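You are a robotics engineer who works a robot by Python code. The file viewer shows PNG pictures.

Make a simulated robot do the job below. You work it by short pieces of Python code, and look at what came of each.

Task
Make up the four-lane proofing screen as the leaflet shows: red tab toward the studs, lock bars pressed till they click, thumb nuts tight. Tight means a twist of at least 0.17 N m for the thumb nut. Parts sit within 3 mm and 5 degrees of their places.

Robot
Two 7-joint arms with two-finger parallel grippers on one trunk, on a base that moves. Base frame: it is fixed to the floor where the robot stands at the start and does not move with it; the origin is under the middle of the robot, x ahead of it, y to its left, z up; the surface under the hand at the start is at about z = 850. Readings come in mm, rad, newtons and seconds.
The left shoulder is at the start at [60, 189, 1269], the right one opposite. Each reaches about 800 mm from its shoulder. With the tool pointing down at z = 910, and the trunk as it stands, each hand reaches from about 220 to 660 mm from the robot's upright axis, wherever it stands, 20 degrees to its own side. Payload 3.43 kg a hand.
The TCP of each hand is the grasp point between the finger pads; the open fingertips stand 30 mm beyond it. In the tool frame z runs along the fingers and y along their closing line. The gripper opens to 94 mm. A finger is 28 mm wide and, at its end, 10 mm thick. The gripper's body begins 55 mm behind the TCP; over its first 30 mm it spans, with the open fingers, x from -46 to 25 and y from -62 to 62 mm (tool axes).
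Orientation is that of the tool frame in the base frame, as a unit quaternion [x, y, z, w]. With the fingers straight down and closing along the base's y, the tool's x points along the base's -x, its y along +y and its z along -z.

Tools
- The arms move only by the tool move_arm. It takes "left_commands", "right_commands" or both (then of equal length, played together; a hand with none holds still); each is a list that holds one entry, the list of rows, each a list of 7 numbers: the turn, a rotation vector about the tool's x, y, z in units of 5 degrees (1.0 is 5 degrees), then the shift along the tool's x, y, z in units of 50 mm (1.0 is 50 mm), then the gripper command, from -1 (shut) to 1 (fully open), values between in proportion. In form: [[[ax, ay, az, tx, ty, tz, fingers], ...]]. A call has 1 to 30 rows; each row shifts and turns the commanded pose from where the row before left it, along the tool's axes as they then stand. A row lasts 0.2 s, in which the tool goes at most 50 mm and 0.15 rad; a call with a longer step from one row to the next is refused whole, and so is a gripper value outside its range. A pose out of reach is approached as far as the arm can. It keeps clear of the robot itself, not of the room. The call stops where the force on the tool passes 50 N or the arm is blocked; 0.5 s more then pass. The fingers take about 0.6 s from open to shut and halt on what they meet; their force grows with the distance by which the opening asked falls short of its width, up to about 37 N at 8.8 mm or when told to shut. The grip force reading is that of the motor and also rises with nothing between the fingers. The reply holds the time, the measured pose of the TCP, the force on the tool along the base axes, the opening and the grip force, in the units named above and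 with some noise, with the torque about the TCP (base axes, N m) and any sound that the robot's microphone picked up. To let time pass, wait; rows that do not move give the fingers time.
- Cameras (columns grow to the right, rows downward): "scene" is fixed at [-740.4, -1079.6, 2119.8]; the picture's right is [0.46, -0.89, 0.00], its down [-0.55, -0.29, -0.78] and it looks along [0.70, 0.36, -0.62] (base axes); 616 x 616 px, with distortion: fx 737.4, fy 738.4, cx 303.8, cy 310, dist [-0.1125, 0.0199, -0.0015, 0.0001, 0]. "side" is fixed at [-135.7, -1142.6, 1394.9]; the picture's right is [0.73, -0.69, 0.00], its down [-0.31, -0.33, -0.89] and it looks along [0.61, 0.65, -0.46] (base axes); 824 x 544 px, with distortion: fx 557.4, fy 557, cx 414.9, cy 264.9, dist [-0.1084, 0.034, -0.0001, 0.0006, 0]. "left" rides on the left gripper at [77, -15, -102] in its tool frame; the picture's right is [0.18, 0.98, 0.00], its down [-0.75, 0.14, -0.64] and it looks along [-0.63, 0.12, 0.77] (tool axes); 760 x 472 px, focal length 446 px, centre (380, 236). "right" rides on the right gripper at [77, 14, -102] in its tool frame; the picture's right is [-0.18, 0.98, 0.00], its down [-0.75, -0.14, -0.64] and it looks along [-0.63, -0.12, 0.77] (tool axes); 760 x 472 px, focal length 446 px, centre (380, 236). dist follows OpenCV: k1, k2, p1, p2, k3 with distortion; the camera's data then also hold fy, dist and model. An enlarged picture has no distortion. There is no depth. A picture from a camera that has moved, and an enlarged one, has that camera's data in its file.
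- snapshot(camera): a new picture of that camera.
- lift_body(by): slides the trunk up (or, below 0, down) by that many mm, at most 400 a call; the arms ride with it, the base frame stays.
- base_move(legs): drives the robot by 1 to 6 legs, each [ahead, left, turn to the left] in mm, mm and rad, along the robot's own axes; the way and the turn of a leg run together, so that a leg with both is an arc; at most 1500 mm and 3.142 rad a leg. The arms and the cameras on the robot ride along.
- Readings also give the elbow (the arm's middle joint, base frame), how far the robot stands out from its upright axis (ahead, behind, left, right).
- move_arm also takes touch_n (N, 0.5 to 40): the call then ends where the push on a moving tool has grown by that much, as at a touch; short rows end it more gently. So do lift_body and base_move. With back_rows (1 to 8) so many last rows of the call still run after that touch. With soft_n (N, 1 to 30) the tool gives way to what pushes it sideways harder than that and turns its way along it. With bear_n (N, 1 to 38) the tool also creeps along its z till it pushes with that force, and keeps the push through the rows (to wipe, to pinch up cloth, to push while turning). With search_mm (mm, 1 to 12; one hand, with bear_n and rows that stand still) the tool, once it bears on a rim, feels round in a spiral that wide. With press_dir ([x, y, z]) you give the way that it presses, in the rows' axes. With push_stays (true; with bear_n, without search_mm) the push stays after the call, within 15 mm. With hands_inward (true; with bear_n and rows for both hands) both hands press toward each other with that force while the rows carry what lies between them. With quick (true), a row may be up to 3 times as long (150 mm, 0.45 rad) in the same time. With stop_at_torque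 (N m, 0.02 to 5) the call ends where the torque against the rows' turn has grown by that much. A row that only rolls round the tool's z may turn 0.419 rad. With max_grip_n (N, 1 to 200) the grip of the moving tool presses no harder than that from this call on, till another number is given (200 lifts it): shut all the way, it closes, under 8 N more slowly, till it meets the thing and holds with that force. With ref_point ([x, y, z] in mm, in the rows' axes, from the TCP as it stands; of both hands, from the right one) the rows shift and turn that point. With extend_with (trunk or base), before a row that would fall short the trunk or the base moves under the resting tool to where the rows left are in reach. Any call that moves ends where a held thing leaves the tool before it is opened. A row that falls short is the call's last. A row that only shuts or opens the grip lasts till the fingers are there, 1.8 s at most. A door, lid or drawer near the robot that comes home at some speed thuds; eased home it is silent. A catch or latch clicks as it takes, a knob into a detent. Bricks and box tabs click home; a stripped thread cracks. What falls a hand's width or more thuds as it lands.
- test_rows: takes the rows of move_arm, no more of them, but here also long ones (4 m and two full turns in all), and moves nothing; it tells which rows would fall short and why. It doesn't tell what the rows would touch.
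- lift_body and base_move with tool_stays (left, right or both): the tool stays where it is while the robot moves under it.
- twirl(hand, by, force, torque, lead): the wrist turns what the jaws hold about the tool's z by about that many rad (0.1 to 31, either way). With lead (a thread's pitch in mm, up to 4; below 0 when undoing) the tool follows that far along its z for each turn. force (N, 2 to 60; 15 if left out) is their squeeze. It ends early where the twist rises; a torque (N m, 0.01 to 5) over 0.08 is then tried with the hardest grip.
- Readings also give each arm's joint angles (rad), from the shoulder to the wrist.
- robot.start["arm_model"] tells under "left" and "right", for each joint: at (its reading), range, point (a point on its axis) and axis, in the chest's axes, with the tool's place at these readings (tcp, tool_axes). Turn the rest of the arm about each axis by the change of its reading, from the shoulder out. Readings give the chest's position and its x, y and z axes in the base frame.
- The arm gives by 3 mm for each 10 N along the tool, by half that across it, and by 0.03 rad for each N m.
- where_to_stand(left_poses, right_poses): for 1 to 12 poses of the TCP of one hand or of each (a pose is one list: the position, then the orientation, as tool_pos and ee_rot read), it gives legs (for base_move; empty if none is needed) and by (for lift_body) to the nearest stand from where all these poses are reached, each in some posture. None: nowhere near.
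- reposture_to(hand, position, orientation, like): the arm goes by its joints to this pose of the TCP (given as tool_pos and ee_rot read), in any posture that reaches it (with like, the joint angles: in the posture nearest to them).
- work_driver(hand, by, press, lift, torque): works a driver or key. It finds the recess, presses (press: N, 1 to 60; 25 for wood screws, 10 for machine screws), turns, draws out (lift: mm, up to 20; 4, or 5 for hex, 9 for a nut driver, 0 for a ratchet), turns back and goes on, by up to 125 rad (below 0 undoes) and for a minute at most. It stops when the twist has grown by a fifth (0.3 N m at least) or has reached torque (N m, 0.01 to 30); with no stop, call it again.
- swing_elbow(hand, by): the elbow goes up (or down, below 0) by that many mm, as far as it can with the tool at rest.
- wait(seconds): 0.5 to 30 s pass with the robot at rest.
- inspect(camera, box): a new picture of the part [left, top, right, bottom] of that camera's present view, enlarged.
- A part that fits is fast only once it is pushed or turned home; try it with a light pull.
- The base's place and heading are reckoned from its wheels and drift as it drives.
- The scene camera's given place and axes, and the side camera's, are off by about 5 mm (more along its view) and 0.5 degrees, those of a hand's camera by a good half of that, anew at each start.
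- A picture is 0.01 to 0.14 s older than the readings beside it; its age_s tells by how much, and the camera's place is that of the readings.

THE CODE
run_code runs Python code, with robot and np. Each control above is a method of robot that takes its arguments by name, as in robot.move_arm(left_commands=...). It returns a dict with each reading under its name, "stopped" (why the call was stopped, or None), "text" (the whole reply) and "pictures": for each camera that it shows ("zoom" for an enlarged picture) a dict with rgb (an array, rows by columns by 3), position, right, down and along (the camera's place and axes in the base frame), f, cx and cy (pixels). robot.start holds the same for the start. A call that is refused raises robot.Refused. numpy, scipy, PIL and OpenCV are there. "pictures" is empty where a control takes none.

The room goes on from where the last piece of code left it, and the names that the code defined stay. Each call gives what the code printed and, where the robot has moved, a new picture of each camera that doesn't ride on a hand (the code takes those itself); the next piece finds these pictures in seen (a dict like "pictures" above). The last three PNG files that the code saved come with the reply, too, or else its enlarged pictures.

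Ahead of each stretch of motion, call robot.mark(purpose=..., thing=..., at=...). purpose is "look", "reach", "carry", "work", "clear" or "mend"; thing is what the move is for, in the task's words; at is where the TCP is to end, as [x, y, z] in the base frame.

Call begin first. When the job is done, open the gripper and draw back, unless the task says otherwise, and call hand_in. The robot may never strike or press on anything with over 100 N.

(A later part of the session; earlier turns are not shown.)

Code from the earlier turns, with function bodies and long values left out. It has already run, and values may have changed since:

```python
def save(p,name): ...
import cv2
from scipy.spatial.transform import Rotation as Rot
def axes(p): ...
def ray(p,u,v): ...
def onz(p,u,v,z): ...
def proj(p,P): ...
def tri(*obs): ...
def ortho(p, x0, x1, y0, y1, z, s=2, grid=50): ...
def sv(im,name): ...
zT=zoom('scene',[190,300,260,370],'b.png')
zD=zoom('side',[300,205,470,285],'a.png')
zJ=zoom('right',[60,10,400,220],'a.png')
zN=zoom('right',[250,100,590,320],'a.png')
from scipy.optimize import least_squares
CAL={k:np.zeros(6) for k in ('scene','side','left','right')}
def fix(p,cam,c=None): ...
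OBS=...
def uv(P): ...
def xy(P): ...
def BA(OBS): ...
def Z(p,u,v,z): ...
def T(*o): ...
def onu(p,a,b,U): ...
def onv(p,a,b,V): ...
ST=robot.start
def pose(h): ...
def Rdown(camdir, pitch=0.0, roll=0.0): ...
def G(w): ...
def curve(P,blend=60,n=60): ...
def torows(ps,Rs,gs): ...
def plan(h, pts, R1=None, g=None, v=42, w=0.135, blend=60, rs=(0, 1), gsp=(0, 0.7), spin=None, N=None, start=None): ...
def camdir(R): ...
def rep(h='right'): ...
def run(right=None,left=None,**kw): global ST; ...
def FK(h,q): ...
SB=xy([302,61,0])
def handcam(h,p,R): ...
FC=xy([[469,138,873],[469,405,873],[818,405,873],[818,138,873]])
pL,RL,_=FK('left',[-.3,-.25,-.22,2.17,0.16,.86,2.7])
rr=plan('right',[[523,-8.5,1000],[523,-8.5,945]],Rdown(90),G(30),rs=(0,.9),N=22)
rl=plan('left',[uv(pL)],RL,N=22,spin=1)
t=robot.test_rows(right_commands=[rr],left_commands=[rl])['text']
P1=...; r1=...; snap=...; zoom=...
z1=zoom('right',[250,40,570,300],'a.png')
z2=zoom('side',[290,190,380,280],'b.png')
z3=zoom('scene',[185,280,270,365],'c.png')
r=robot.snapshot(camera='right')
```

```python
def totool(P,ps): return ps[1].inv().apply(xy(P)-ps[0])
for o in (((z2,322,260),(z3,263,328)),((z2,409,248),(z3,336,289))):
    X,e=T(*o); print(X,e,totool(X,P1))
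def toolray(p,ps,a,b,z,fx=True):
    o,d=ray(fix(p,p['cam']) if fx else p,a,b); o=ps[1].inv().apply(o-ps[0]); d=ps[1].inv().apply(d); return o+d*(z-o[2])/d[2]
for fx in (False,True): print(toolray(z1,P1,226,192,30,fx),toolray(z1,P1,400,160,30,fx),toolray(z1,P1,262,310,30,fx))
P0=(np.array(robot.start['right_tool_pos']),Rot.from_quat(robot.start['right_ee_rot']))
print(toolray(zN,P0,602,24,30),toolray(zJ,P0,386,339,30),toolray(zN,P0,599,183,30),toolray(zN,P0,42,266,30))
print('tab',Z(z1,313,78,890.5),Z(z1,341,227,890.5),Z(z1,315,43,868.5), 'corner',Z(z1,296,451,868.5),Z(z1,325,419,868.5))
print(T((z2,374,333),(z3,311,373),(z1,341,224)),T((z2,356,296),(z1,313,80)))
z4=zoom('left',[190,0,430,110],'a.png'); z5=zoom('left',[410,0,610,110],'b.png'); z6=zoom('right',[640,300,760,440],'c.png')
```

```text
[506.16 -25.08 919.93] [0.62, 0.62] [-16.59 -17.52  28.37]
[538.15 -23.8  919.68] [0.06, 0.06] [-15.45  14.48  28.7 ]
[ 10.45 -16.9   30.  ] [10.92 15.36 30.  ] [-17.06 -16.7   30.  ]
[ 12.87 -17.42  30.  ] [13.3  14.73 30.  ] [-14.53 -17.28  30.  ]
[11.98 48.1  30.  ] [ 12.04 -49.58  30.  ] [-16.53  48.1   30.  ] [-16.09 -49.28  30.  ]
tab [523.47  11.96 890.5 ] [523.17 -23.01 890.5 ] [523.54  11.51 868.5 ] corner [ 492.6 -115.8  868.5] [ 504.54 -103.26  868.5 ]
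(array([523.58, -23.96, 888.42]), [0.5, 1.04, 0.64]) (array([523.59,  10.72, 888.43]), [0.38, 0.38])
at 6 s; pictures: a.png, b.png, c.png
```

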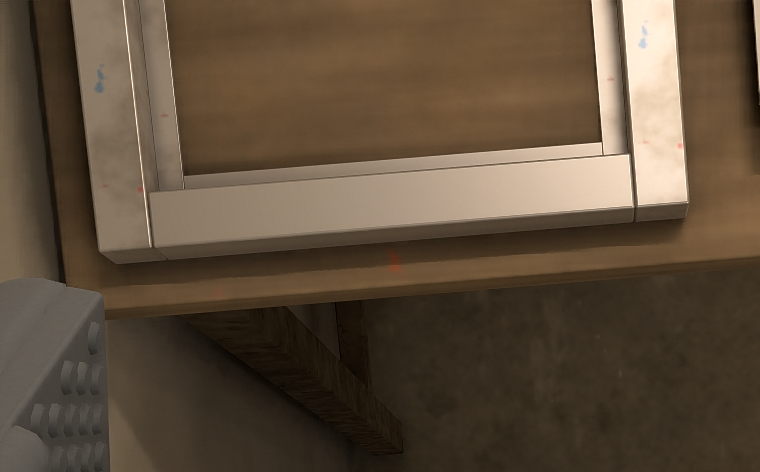

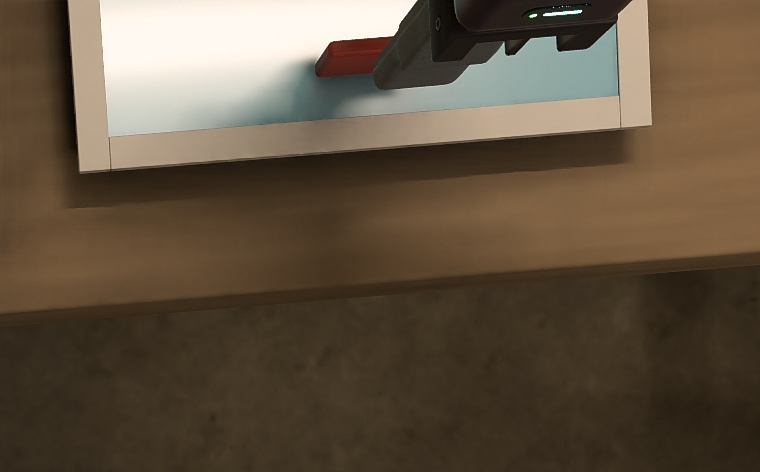

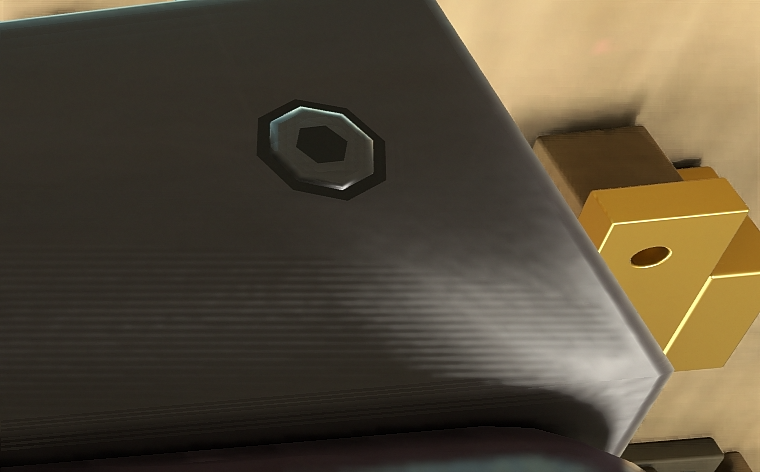

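```python
OBS['S_FR']+=[(z1,296,451),(z5,651,124.5)]
OBS['S_iFR']=[(zT,439,494),(zD,140,397),(z1,325,419),(z5,619,96)]
OBS['S_FL']=[(zT,21,165),(z2,235,262),(z5,79,171)]
OBS['S_iFL']=[(zT,76,168),(z2,272,269.5),(z5,109,137)]
OBS['bh1']+=[(z6,651,257)]
OBS['bc1']+=[(z6,612,224)]
OBS['bc2']+=[(z6,748,211)]
OBS['F_FLt']+=[(z4,98,252),(z2,65,13)]
OBS['F_FRt']+=[(z4,689,203)]
OBS['F_iFL']+=[(z4,148,193)]
OBS['F_iFR']+=[(z4,630,154)]
OBS['F_FRb']+=[(z4,686,218)]
OBS['F_FLb']+=[(z4,114,264)]
OBS['F_FLt'].pop()
OBS['dash']=[(z1,639,347),(z2,637,432),(z3,597,425)]
OBS['dash2']=[(z1,646,279),(z2,619,403),(z3,561,396)]
OBS['B1_a'].pop(2);OBS['B2_a'].pop(3)
TIPS=[(z1,P1,30.6,1,-1,226,192),(z1,P1,30.6,1,1,400,160),(z1,P1,30.6,-1,-1,262,310),(zN,P0,94.2,1,1,602,24),(zJ,P0,94.2,1,-1,386,339),(zN,P0,94.2,-1,1,599,183),(zN,P0,94.2,-1,-1,42,266),
(z2,P1,30.6,-1,-1,322,260),(z3,P1,30.6,-1,-1,263,328),(z2,P1,30.6,-1,1,409,248),(z3,P1,30.6,-1,1,336,289)]
def BA2(OBS):
    names=list(OBS); cams=list(CAL)
    X0=np.array([tri(*[(fix(p,p['cam']),a,b) for p,a,b in OBS[n]])[0] for n in names])
    sig={'scene':[4,4,7,.4,.4,.4],'side':[4,4,7,.4,.4,.4],'left':[2,2,3,.2,.2,.2],'right':[2,2,3,.2,.2,.2]}
    def res(x):
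        C={k:x[6*i:6*i+6] for i,k in enumerate(cams)}; zt,a,b,tz=x[24:28]; X=x[28:].reshape(-1,3); r=[]; cache={}
        def f(p):
            if id(p) not in cache: cache[id(p)]=fix(p,p['cam'],C[p['cam']])
            return cache[id(p)]
        for n,P in zip(names,X):
            for p,u,v in OBS[n]: r+=list((proj(f(p),P)[0]-[u,v])/(1.0 if p['cam'] in('scene','side') else 1.5))
            if n.startswith('T_') or n in('F_FRb','F_FLb'): r.append((P[2]-zt)/0.5)
        for p,ps,w,sx,sy,u,v in TIPS: r+=list((proj(f(p),ps[0]+ps[1].apply([sx*a,sy*(w/2+b),tz]))[0]-[u,v])/1.5)
        for k in cams: r+=list(C[k]/sig[k])
        r+=[(zt-850)/2.,(a-13.8)/.5,(b-.5)/.5,(tz-29.7)/.7]
        return np.array(r)
    s=least_squares(res,np.r_[np.concatenate([CAL[k] for k in cams]),850,13.8,.5,29.7,X0.ravel()],loss='soft_l1')
    return s,names,cams
s,names,cams=BA2(OBS)
for i,k in enumerate(cams): CAL[k]=s.x[6*i:6*i+6]; print(k,CAL[k])
print(s.x[24:28],'rms',np.sqrt(np.mean(s.fun**2)),s.fun[-28-22:-28])
PT=dict(zip(names,s.x[28:].reshape(-1,3)))
for n in names: print(n,uv(PT[n]),[np.round(np.linalg.norm(proj(fix(p,p['cam']),PT[n])[0]-[u,v]),1).item() for p,u,v in OBS[n]])
print(T((z2,374,333),(z3,311,373),(z1,341,224)),T((z2,356,296),(z1,313,80)))
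```

```text
scene [-2.55  0.03  3.99 -0.12 -0.12 -0.02]
side [ 2.05 -2.22 -2.78 -0.04  0.15 -0.08]
left [ 1.81  0.91  5.26 -0.06 -0.05  0.28]
right [-0.47 -3.87 -0.08  0.18  0.06 -0.1 ]
[848.99  13.99   0.88  29.75] rms 0.6820694519422668 [ 1.2   1.1   3.81  2.11  1.35  3.3  -0.87 -2.13 -0.44 -1.64 -0.9  -2.3  -0.93 -0.5   0.36  0.13  0.83 -2.29  2.14 -0.74  1.82 -0.91]
F_FLt [470.74 408.13 870.35] [0.1, 1.8, 1.3]
F_FRt [469.74 139.54 872.25] [1.2, 0.5, 0.7, 0.9]
F_FRb [469.3  139.41 849.32] [1.9, 0.6, 0.4, 1.0]
F_FLb [470.12 408.24 849.09] [0.6, 3.1, 1.1]
F_iFL [493.79 382.46 872.64] [0.1, 0.9, 0.4]
F_iFR [493.28 164.51 872.26] [1.1, 0.3, 1.3, 0.9]
T_c [450.55 431.37 848.98] [0.4, 1.5]
T_red [611.01 196.36 848.78] [0.6, 0.8]
S_FR [ 493.55 -115.11  867.42] [0.3, 0.8, 1.1, 0.9, 0.3]
S_BR [ 792.7  -116.16  866.64] [0.1, 0.2]
S_iFR [ 504.91 -102.83  867.59] [0.3, 0.3, 1.1, 1.1]
S_iBR [ 779.85 -105.55  868.34] [0.5, 0.8]
tab_t [525.01 -22.61 888.45] [0.6, 0.8, 0.5]
nut1 [ 612.08 -183.9   864.47] [0.3, 0.4, 0.5]
nut2 [ 603.36 -288.13  864.88] [0.4, 0.1, 0.2, 0.7]
bh1 [ 723.66 -236.85  876.59] [0.3, 0.3, 0.5]
bh2 [ 723.8  -296.2   876.14] [0.1, 0.2]
bc1 [ 712.62 -223.38  876.38] [1.1, 1.0, 0.4]
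bc2 [ 737.68 -223.53  876.31] [0.2, 0.2, 0.1]
bc3 [ 737.68 -310.09  876.13] [0.3, 0.4]
bc4 [ 712.36 -311.06  876.84] [0.5, 0.7]
bn1 [ 753.06 -248.16  876.42] [0.2, 0.3]
bn2 [ 752.94 -286.17  876.44] [0.2, 0.2]
bolt1 [ 515.58 -392.94  859.58] [1.3, 1.4, 0.6, 0.4]
bolt2 [ 514.81 -529.11  860.17] [0.6, 1.2, 0.1]
bolt3 [ 726.4  -393.67  858.95] [0.4, 0.3, 1.1, 0.3]
pin [ 546.39 -423.12  895.25] [0.1, 0.5, 0.3, 0.6]
K1_a [ 470.23 -362.89  870.8 ] [0.4, 0.7, 0.9]
K1_b [ 481.11 -362.42  870.07] [0.4, 0.6, 1.4]
K1_c [ 479.98 -556.69  870.28] [0.8, 1.8, 0.4]
K1_d [ 469.39 -556.43  870.3 ] [0.5, 1.6, 0.3]
T_K1 [ 469.61 -556.66  848.97] [0.6, 1.6, 0.5]
B1_a [ 626.18 -371.02  869.42] [0.2, 0.4, 0.2]
B1_b [ 636.99 -371.77  869.99] [0.2, 0.2, 0.4, 0.3]
B1_c [ 635.88 -670.26  869.21] [0.2, 0.4]
B1_d [ 625.7  -669.13  868.21] [0.5, 2.3]
T_B1 [ 624.82 -671.24  848.99] [0.1, 0.3]
B2_a [ 685.16 -424.66  869.7 ] [0.6, 0.4, 0.8]
B2_b [ 696.1  -425.36  869.83] [0.2, 0.2, 0.6, 0.5]
B2_c [ 685.18 -722.53  867.32] [0.1, 0.2]
B2_d [ 673.04 -723.13  869.05] [0.4, 1.1]
T_B2 [ 672.53 -724.37  849.05] [0.5, 1.6]
T_red2 [ 618.34 -299.06  848.93] [0.9, 1.4, 0.2, 1.1]
T_red3 [ 675.29 -319.03  848.8 ] [0.2, 1.4, 0.7, 0.4]
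D1_l [893.8  379.48 885.41] [0.4, 0.4]
D2_l [921.61 378.84 885.89] [0.1, 0.1]
D3_l [949.87 378.89 885.68] [0.1, 0.1]
D4_l [977.68 378.81 885.67] [0.2, 0.2]
D1_rb [892.76 164.05 859.44] [0.1, 0.1]
blk [875.29 205.62 862.7 ] [0.5, 0.6]
K2_a [ 799.9  -136.09  868.72] [0.5, 0.4, 0.8]
S_FL [494.58 103.15 867.28] [0.7, 0.8, 0.3]
S_iFL [506.65  90.88 867.37] [0.3, 0.8, 1.6]
dash [600.91 -91.7  866.5 ] [0.7, 0.2, 0.5]
dash2 [601.42 -68.24 865.48] [0.9, 3.9, 2.9]
(array([523.99, -22.94, 887.52]), [0.44, 0.72, 0.33]) (array([524.12,  11.4 , 887.42]), [0.25, 0.25])
at 6 s; pictures: none, as the robot has not moved
```

```python
def mark(purpose,thing,at): robot.mark(purpose=purpose,thing=thing,at=[round(float(x),1) for x in xy(at)])
def hold(g,n=1): return [[0,0,0,0,0,0,float(g)]]*n
mark('reach','screen (red tab)',[524,-5.9,900])
run(plan('right',[[524,-5.9,900]],Rdown(89.77),G(16),v=25))
z1=zoom('side',[290,200,380,280],'a.png'); r2=snap('right','b.png')
```

```text
right uvz [522.81  -4.48 899.1 ] cam 89.84 lean [ 0.03 -0.16] F [ 0.55  0.23 -1.1 ] Tq [-0.02  0.01  0.01] w 16.0 gf 0.1 stop None t 6.8
    right joints allow a turn about the tool's z of: [1.047, -4.887]
at 7 s; pictures: scene, side, a.png, b.png
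```

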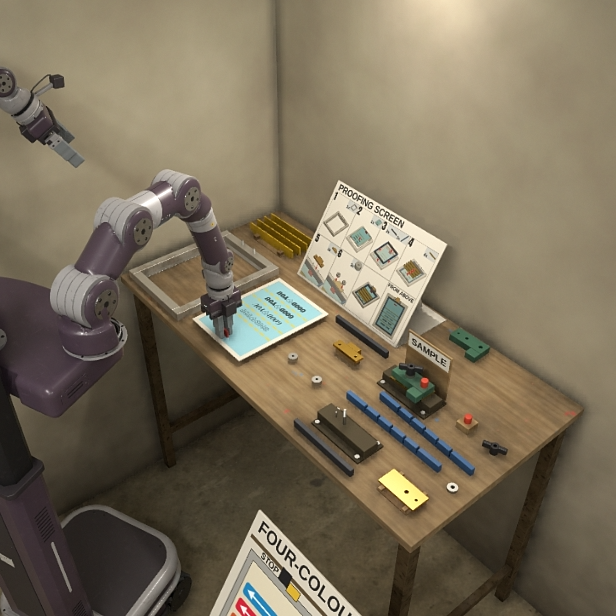

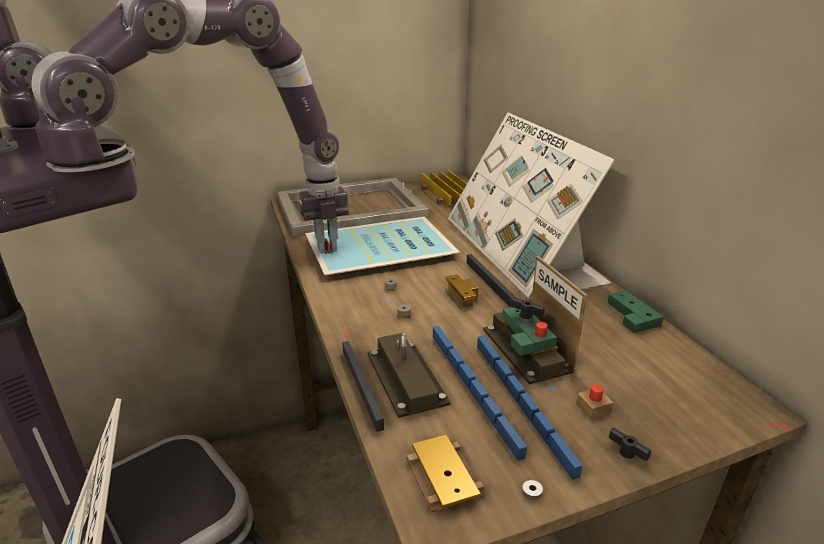

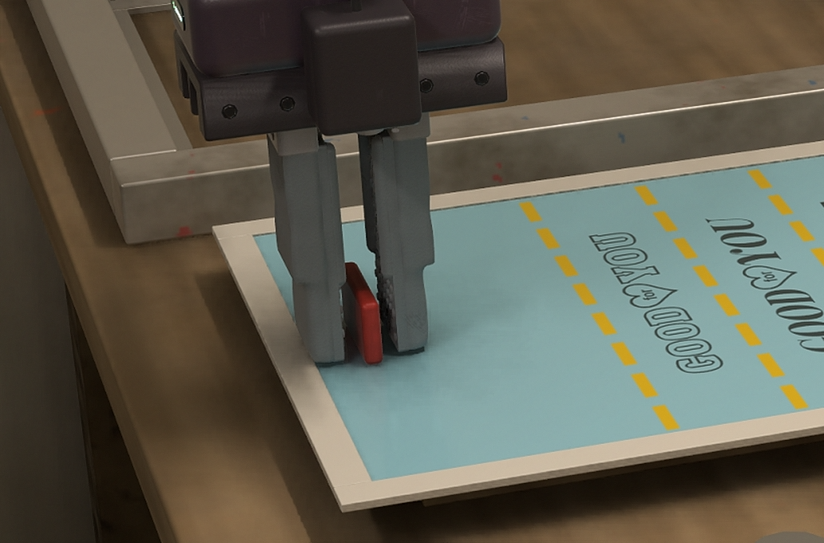

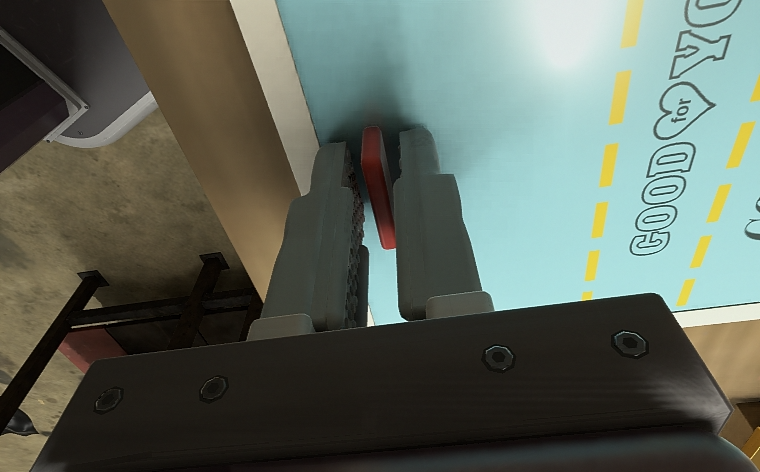

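```python
run(hold(-1))
p=uv(pose('right')[0])
mark('carry','screen',[p[0],p[1],945])
run(plan('right',[[p[0],p[1],945]],v=20))
z1=zoom('side',[285,170,475,290],'a.png'); r2=snap('right','b.png')
```

```text
right uvz [522.7   -4.74 899.3 ] cam 89.43 lean [-0.06 -0.1 ] F [-0.4  0.7  0.5] Tq [-0.09 -0.   -0.04] w 4.8 gf 37.0 stop None t 7.5
    right joints allow a turn about the tool's z of: [1.047, -4.887]
right uvz [522.64  -3.57 945.3 ] cam 89.43 lean [-0.22 -0.13] F [ 0.43 -0.25 -0.8 ] Tq [-0.02  0.05 -0.01] w 4.8 gf 37.1 stop None t 8.7
    right joints allow a turn about the tool's z of: [1.047, -4.887]
at 9 s; pictures: scene, side, a.png, b.png
```

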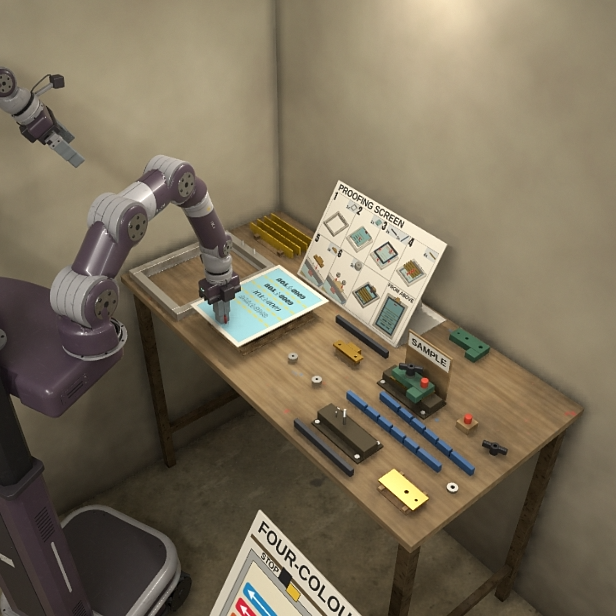

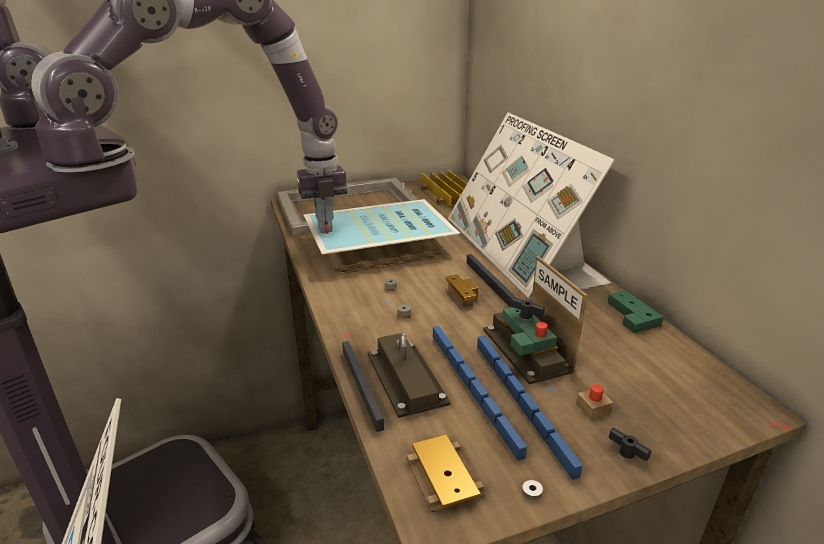

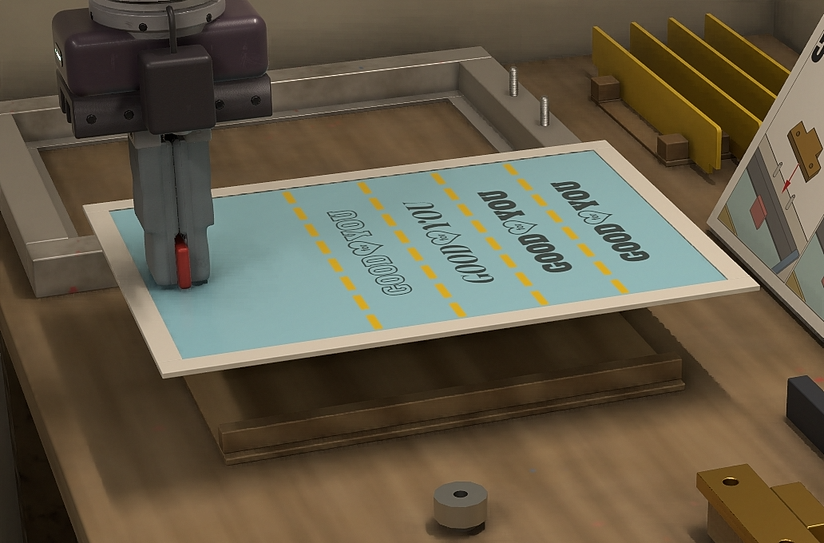

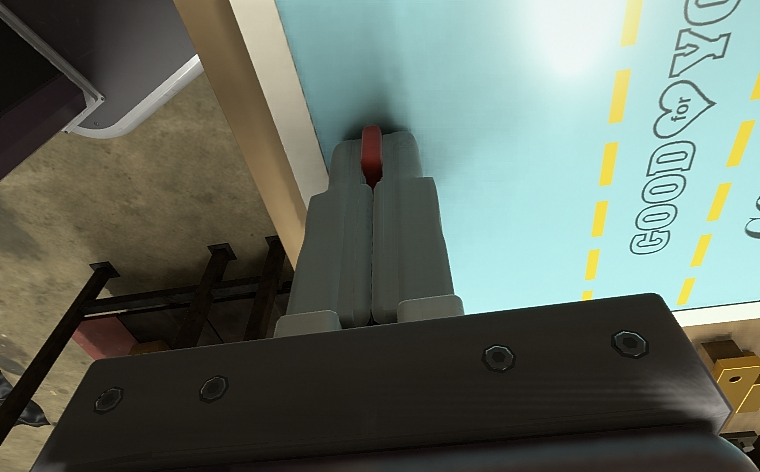

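```python
P2=pose('right'); zs2=z1
zc2=zoom('scene',[180,230,340,360],'a.png')
def tgt(p,cd,off): return [*map(float,xy(np.array(p)-off)),*map(float,Rdown(cd).as_quat())]
for off in ([302,61,0],[315,50,0]):
    off=np.array(off)
    L=[([764,273,884],270),([679,-574,888],90),([679,-574,950],90),([631,-521,888],90),([475,-460,888],90),([804,-234,888],90),([644,377,890],180),([644,170,890],180),([789,273,890],270),([499,273,890],270)]
    print(robot.where_to_stand(right_poses=[tgt(p,cd,off) for p,cd in L])['text'])
```

```text
legs: None
by: None
legs: []
by: 0.0
at 9 s; pictures: scene, side, a.png
```

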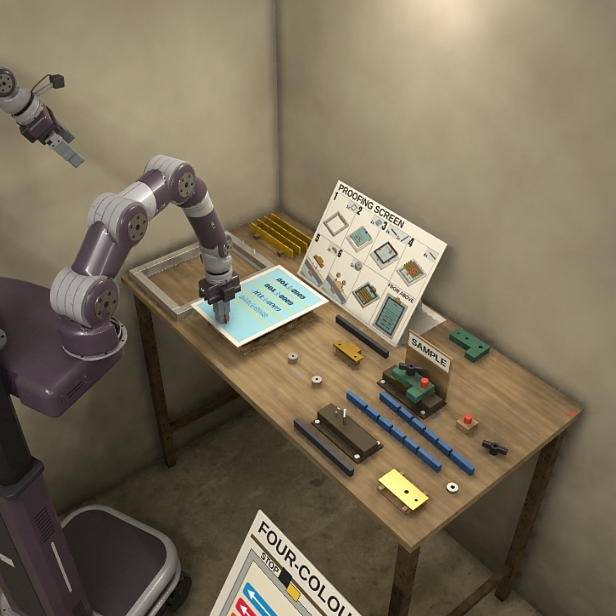

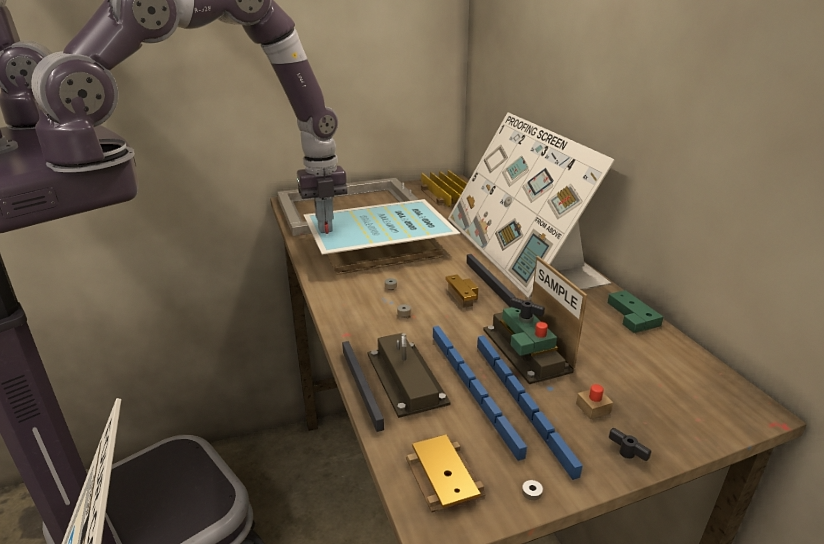

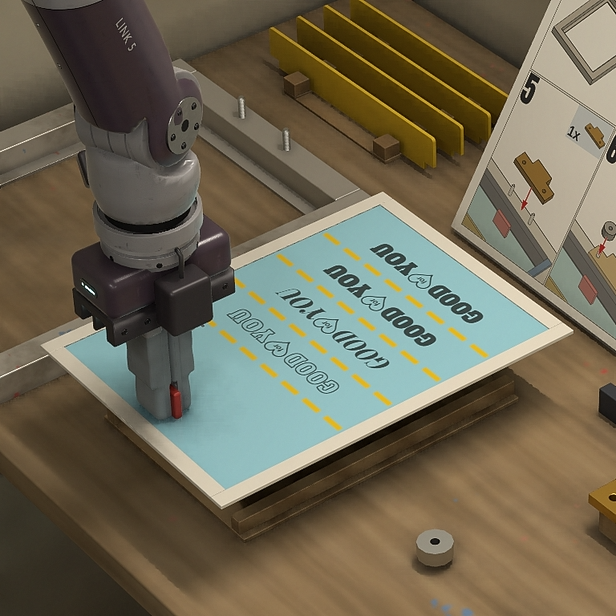

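```python
SC=[]
for a,b in (((84,205),(41,345)),((163,374),(221,506)),((760,285),(573,329)),((606,140),(382,192))):
    X,e=T((zs2,*a),(zc2,*b)); SC.append(totool(X,P2)); print(X,e,SC[-1])
SC=np.array(SC)
print('studs',T((zs2,513.5,68),(zc2,240,97)),T((zs2,544.5,99),(zc2,285,130)))
for off in ([330,40,0],[345,40,0],[330,20,0],[350,20,0],[365,30,0],[340,0,0]):
    off=np.array(off)
    print(off,robot.where_to_stand(right_poses=[tgt(p,cd,off) for p,cd in L])['text'].replace('\n',' '),[int(np.linalg.norm((np.array(p)-off-[128,-151,0])[:2])) for p,_ in L])
rows=plan('right',[[430,100,955],[415,225,955]],Rdown(270),spin=1,blend=100,w=0.13)
print(len(rows),robot.test_rows(right_commands=[rows])['text'])
```

```text
[495.28 104.81 914.23] [0.27, 0.27] [108.17 -28.33  30.94]
[ 492.71 -112.4   913.63] [0.06, 0.06] [-109.05  -28.72   32.03]
[ 792.7  -114.54  912.34] [0.09, 0.09] [-108.19  271.28   32.16]
[794.28 103.1  912.07] [0.57, 0.57] [109.46 270.69  31.94]
studs (array([808.5 , 305.45, 889.19]), [0.35, 0.35]) (array([808.58, 245.82, 887.96]), [0.09, 0.09])
[330  40   0] legs: [] by: 0.0 [491, 513, 513, 445, 349, 367, 522, 336, 506, 386]
[345  40   0] legs: [] by: 0.0 [481, 506, 506, 439, 349, 353, 517, 328, 497, 384]
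[330  20   0] legs: [] by: -100.0 [506, 495, 495, 426, 329, 361, 540, 353, 522, 406]
[350  20   0] legs: [] by: 0.0 [494, 486, 486, 418, 329, 341, 534, 343, 509, 404]
[365  30   0] legs: [] by: 0.0 [478, 489, 489, 423, 339, 330, 520, 327, 492, 394]
[340   0   0] legs: [] by: -100.0 [517, 472, 472, 404, 309, 346, 556, 366, 531, 425]
26 every row is in reach
at 9 s; pictures: scene, side
```

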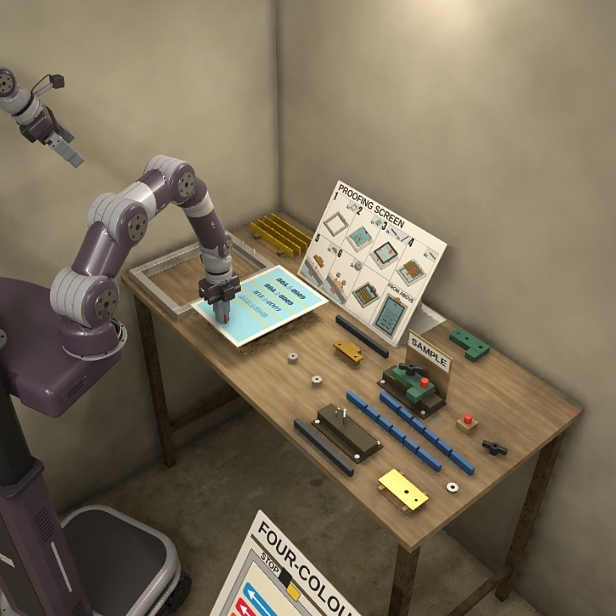

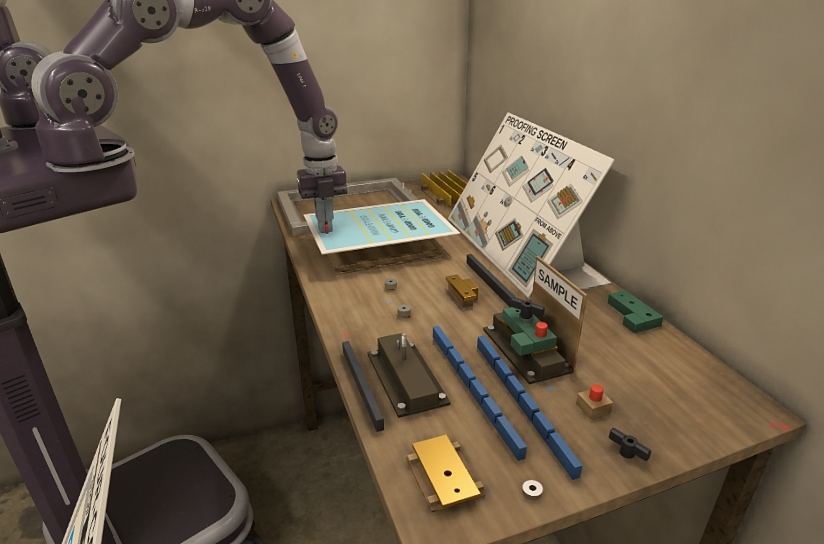

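```python
mark('carry','screen',[762,268,945])
run(plan('right',[[440,100,948],[417,228,945]],Rdown(270),spin=1,blend=100,w=0.13))
if not ST['stopped']:
    d=xy([345,40,0])
    ST=robot.base_move(legs=[[float(d[0]),float(d[1]),0.0]]); print(ST['text']); rep()
    l2=snap('left','a.png'); r3=snap('right','b.png')
```

```text
right uvz [418.42 227.37 945.6 ] cam 269.84 lean [0.13 0.19] F [ 0.23  0.75 -0.5 ] Tq [ 0.02 -0.09 -0.03] w 4.8 gf 37.5 stop None t 14.7
    right joints allow a turn about the tool's z of: [3.665, -2.269]
clock: 18.3
left_tool_pos: [672.1, -32.4, 1409.5]
left_ee_rot: [0.899, -0.321, 0.293, 0.054]
left_wrist_force: [-0.4, -0.6, -0.1]
left_torque: [0.02, 0.01, 0.01]
left_width: 94.3
left_gripper_force: 0.0
left_joint angles: [-0.298, -0.323, -0.115, 2.128, 0.157, 0.866, 2.7]
left_elbow: [311.7, 110.5, 1576.4]
right_tool_pos: [803.4, -63.5, 946.3]
right_ee_rot: [-0.547, 0.837, -0.001, 0.001]
right_wrist_force: [-0.4, 0.1, 0.1]
right_torque: [-0.03, -0.07, 0.01]
right_width: 4.8
right_gripper_force: 37.1
right_joint angles: [-0.518, 0.902, 0.553, 1.063, -0.005, 0.618, -0.644]
right_elbow: [638.4, -153.7, 1352.9]
trunk travel left (down, up): [-841.0, 149.0]
robot x, y, heading: [328.8, -105.5, -0.009]
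stands out: [526.0, 251.0, 272.0, 277.0]
chest position: [332.5, -105.2, 1268.0]
chest axes: [[1.0, -0.0093, -0.001], [0.0093, 1.0, -0.0007], [0.001, 0.0007, 1.0]]
right uvz [764.35 255.46 946.3 ] cam 269.33 lean [0.16 0.03] F [-0.41 -0.06  0.1 ] Tq [-0.   -0.08  0.01] w 4.8 gf 37.1 stop None t 18.3
at 18 s; pictures: scene, side, a.png, b.png
```

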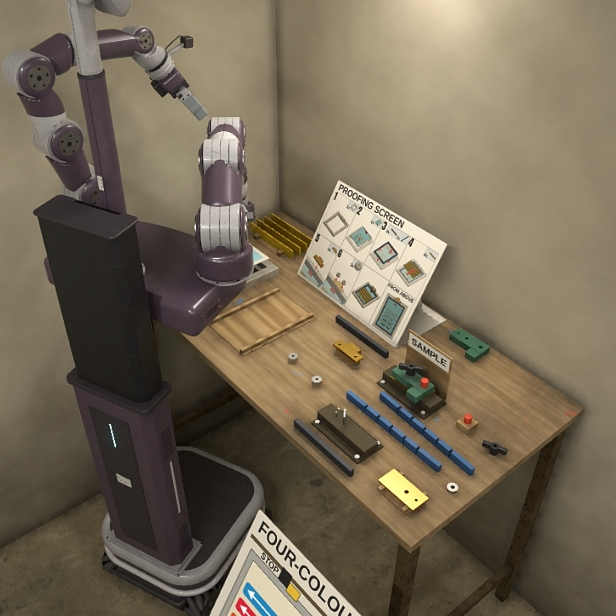

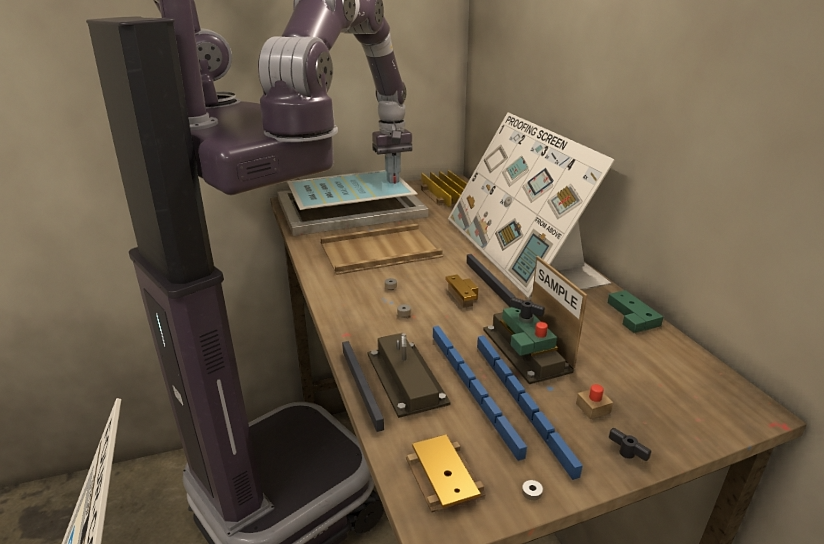

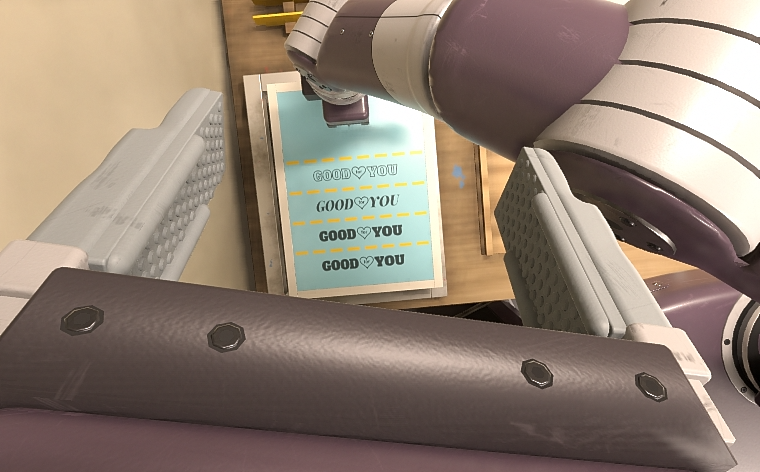

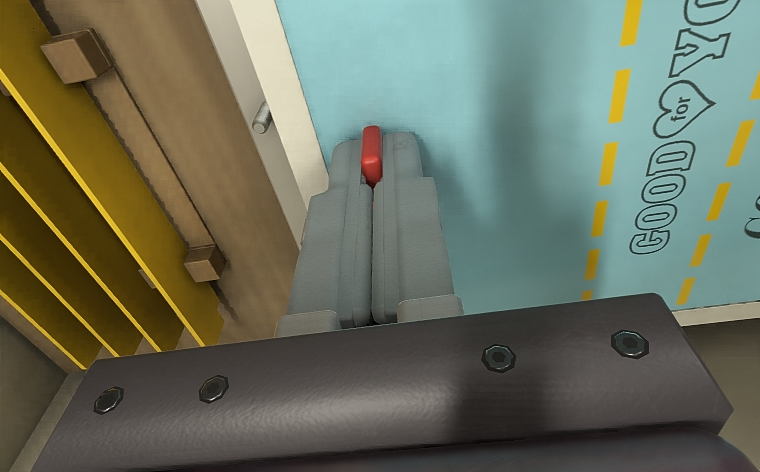

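```python
P3=pose('right')
za=zoom('left',[245,215,465,335],'a.png'); zb=zoom('left',[225,0,405,120],'b.png'); zc=zoom('side',[270,150,440,250],'c.png')
```

```text
at 18 s; pictures: a.png, b.png, c.png
```

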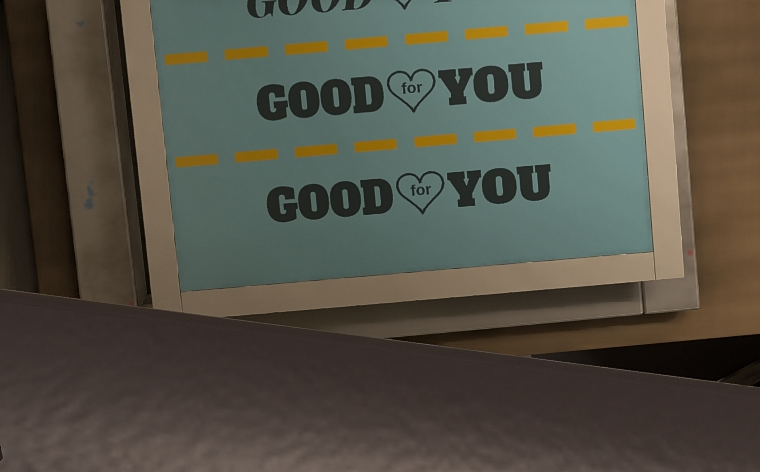

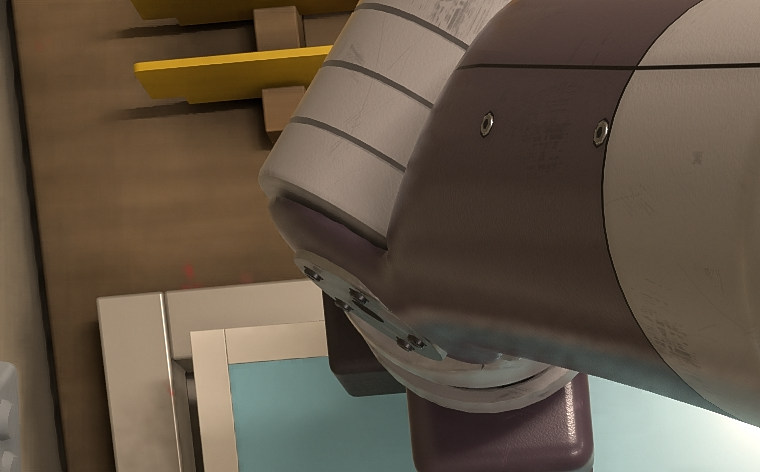

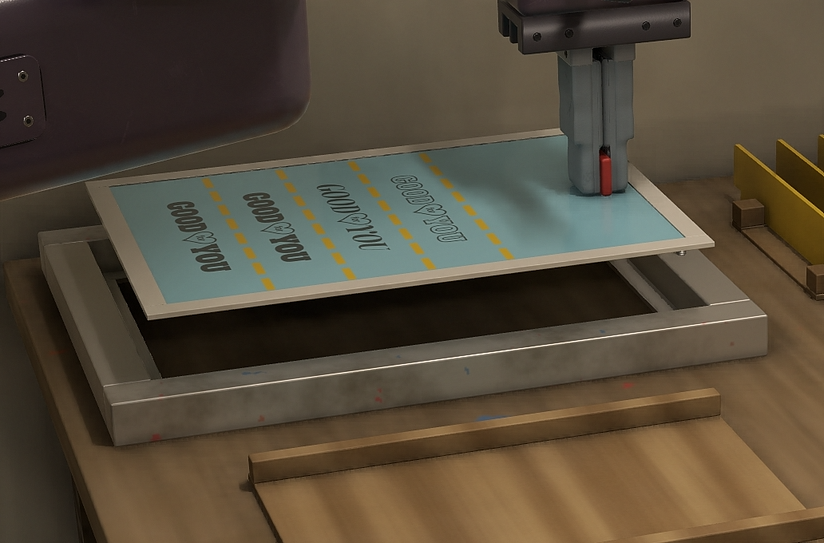

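```python
print('pred screen',uv(P3[0]+P3[1].apply(SC)))
print('left cam screen: near right',Z(za,683,277,914.2),'far left',Z(zb,191,331,914.5),'near left inner',Z(za,181,292,914.2),'near right inner',Z(za,654,252,914.2),'far left inner',Z(zb,228,363,914.5))
print('left cam frame: FR',Z(za,699,307.5,872.5),'BL',Z(zb,97,297.5,872.5),'iBL',Z(zb,171,359,872.5),'left edge',Z(za,79,298,872.5),Z(za,46,0,872.5),'right edge',Z(za,675,0,872.5))
print('side screen',[Z(zc,a,b,914.2) for a,b in ((86,182),(147,316),(715,243))])
print('side frame',[Z(zc,a,b,872.5) for a,b in ((38,231),(111,404),(768,314))])
print('right cam stud',Z(r3,259,127,890),Z(r3,268,106,872.5))
```

```text
pred screen [[791.49 146.99 915.38]
 [794.43 364.19 914.41]
 [494.44 366.83 913.45]
 [492.49 149.19 913.55]]
left cam screen: near right [496.7  148.11 914.2 ] far left [796.95 362.01 914.5 ] near left inner [510.58 353.19 914.2 ] near right inner [508.23 159.1  914.2 ] far left inner [785.16 350.65 914.5 ]
left cam frame: FR [473.06 136.56 872.5 ] BL [822.77 403.47 872.5 ] iBL [798.54 379.26 872.5 ] left edge [503.79 405.75 872.5 ] [633.93 404.38 872.5 ] right edge [608.25 136.   872.5 ]
side screen [array([495.64, 361.8 , 914.2 ]), array([492.23, 144.51, 914.2 ]), array([791.03, 143.66, 914.2 ])]
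side frame [array([470.8 , 409.29, 872.5 ]), array([469.48, 139.57, 872.5 ]), array([819.1 , 137.68, 872.5 ])]
right cam stud [809.04 240.75 890.  ] [808.84 240.18 872.5 ]
at 18 s; pictures: none, as the robot has not moved
```

```python
mark('carry','screen',[765.5,270.8,885])
run(plan('right',[[765.5,270.8,912]],Rdown(269.53),v=15))
P4=pose('right')
za=zoom('left',[255,215,455,335],'a.png'); zb=zoom('left',[230,55,350,135],'b.png'); zc=zoom('side',[270,150,440,250],'c.png')
```

```text
right uvz [766.77 269.2  911.9 ] cam 269.33 lean [0.16 0.03] F [ 0.66  0.5  -0.6 ] Tq [ 0.03 -0.05  0.  ] w 4.8 gf 36.6 stop None t 20.2
    right joints allow a turn about the tool's z of: [3.491, -2.269]
at 20 s; pictures: scene, side, a.png, b.png, c.png
```

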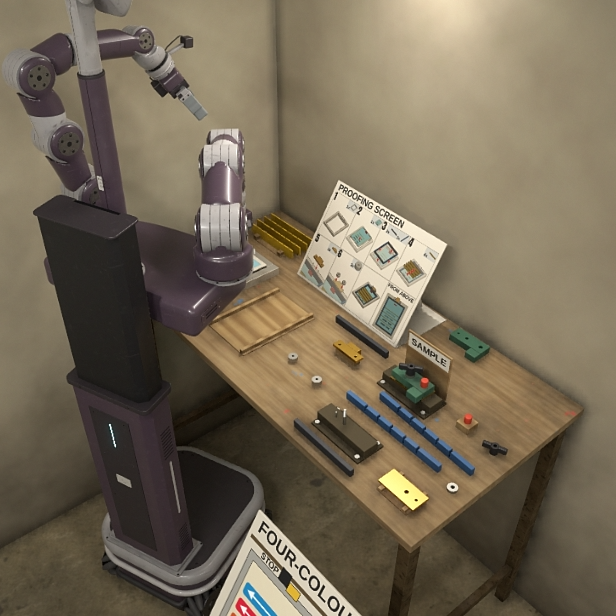

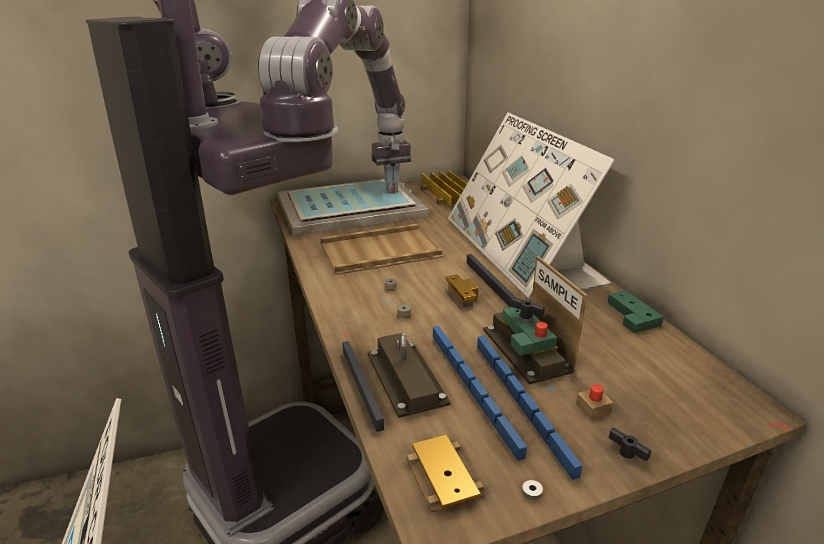

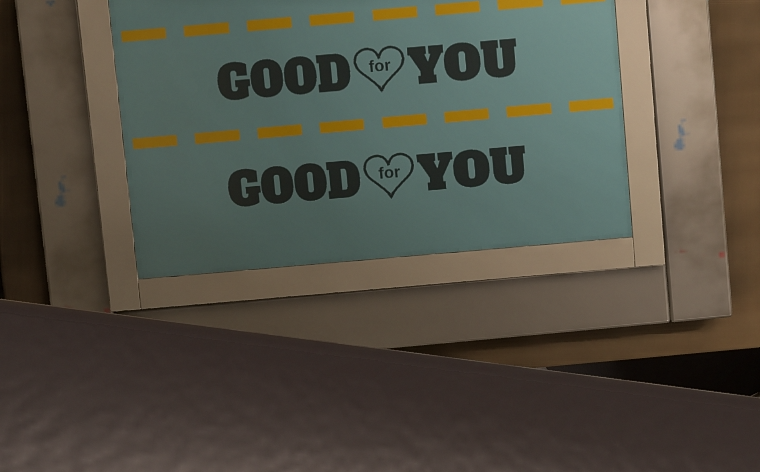

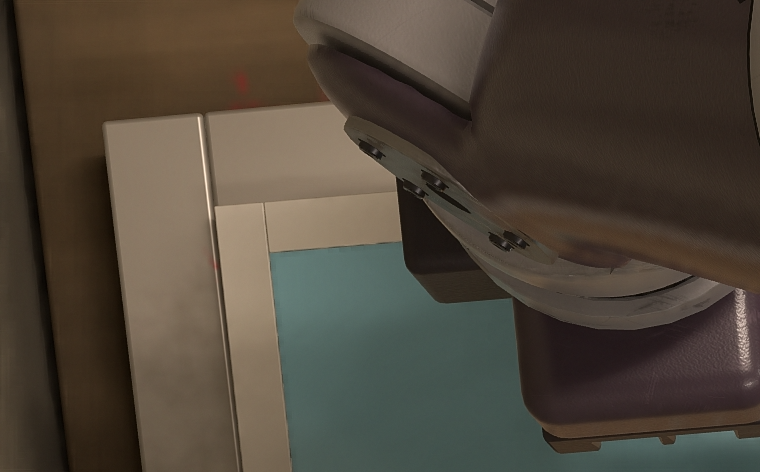

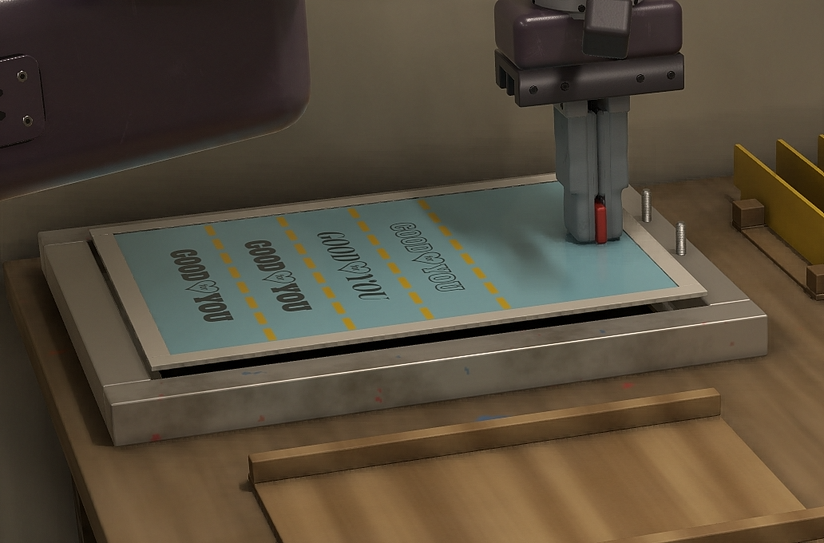

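```python
def orthoT(p,u0,u1,v0,v1,z,s=8,grid=5,gain=True):
    q=fix(p,p['cam']); W=int((v1-v0)*s);H=int((u1-u0)*s)
    jj,ii=np.meshgrid(np.arange(W),np.arange(H))
    P=xy(np.stack([u1-ii.ravel()/s,v1-jj.ravel()/s,np.full(W*H,float(z))],1))
    m=proj(q,P).astype(np.float32)
    im=cv2.remap(p['rgb'],m[:,0].reshape(H,W),m[:,1].reshape(H,W),cv2.INTER_CUBIC)
    if gain: im=np.clip(im*(235./max(1,np.percentile(im,99))),0,255).astype(np.uint8)
    if grid:
        ov=im.copy()
        for x in np.arange(np.ceil(u0/grid)*grid,u1,grid):
            i=int(round((u1-x)*s)); cv2.line(ov,(0,i),(W,i),(0,255,255),1)
            for m_ in (im,ov): cv2.putText(m_,'%d'%x,(2,i-2),0,0.38,(255,0,255),1)
        for y in np.arange(np.ceil(v0/grid)*grid,v1,grid):
            j=int(round((v1-y)*s)); cv2.line(ov,(j,0),(j,H),(0,255,255),1)
            for m_ in (im,ov): cv2.putText(m_,'%d'%y,(j+2,12),0,0.38,(255,0,255),1)
        im=cv2.addWeighted(im,0.72,ov,0.28,0)
    return im
CUR={}
def zoomat(cam,P,r=25,name=None,base=None):
    b=base or snap(cam); q=fix(b,cam); P=np.array(P,float)
    m=proj(q,xy(P+np.array([[r,r,0],[r,-r,0],[-r,r,0],[-r,-r,0]])))
    H,W=b['rgb'].shape[:2]; lo=np.maximum(m.min(0),0); hi=np.minimum(m.max(0),[W,H])
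    return zoom(cam,[lo[0],lo[1],hi[0],hi[1]],name)
def patch(cam,P,r=25,s=8,grid=5,base=None):
    z=zoomat(cam,P,r,base=base); return orthoT(z,P[0]-r,P[0]+r,P[1]-r,P[1]+r,P[2],s,grid)
b=snap('left')
sv(np.vstack([np.hstack([patch('left',[800,380,876],30,base=b),patch('left',[720,160,876],30,base=b)]),np.hstack([patch('left',[500,380,876],30,base=b),patch('left',[500,160,876],30,base=b)])]),'a.png')
print(uv(fix(b,'left')['position']))
zc1=zoom('side',[270,180,340,240],'b.png'); r4=zoom('right',[150,0,450,300],'c.png')
```

```text
[ 639.93  232.44 1533.47]
at 20 s; pictures: a.png, b.png, c.png
```

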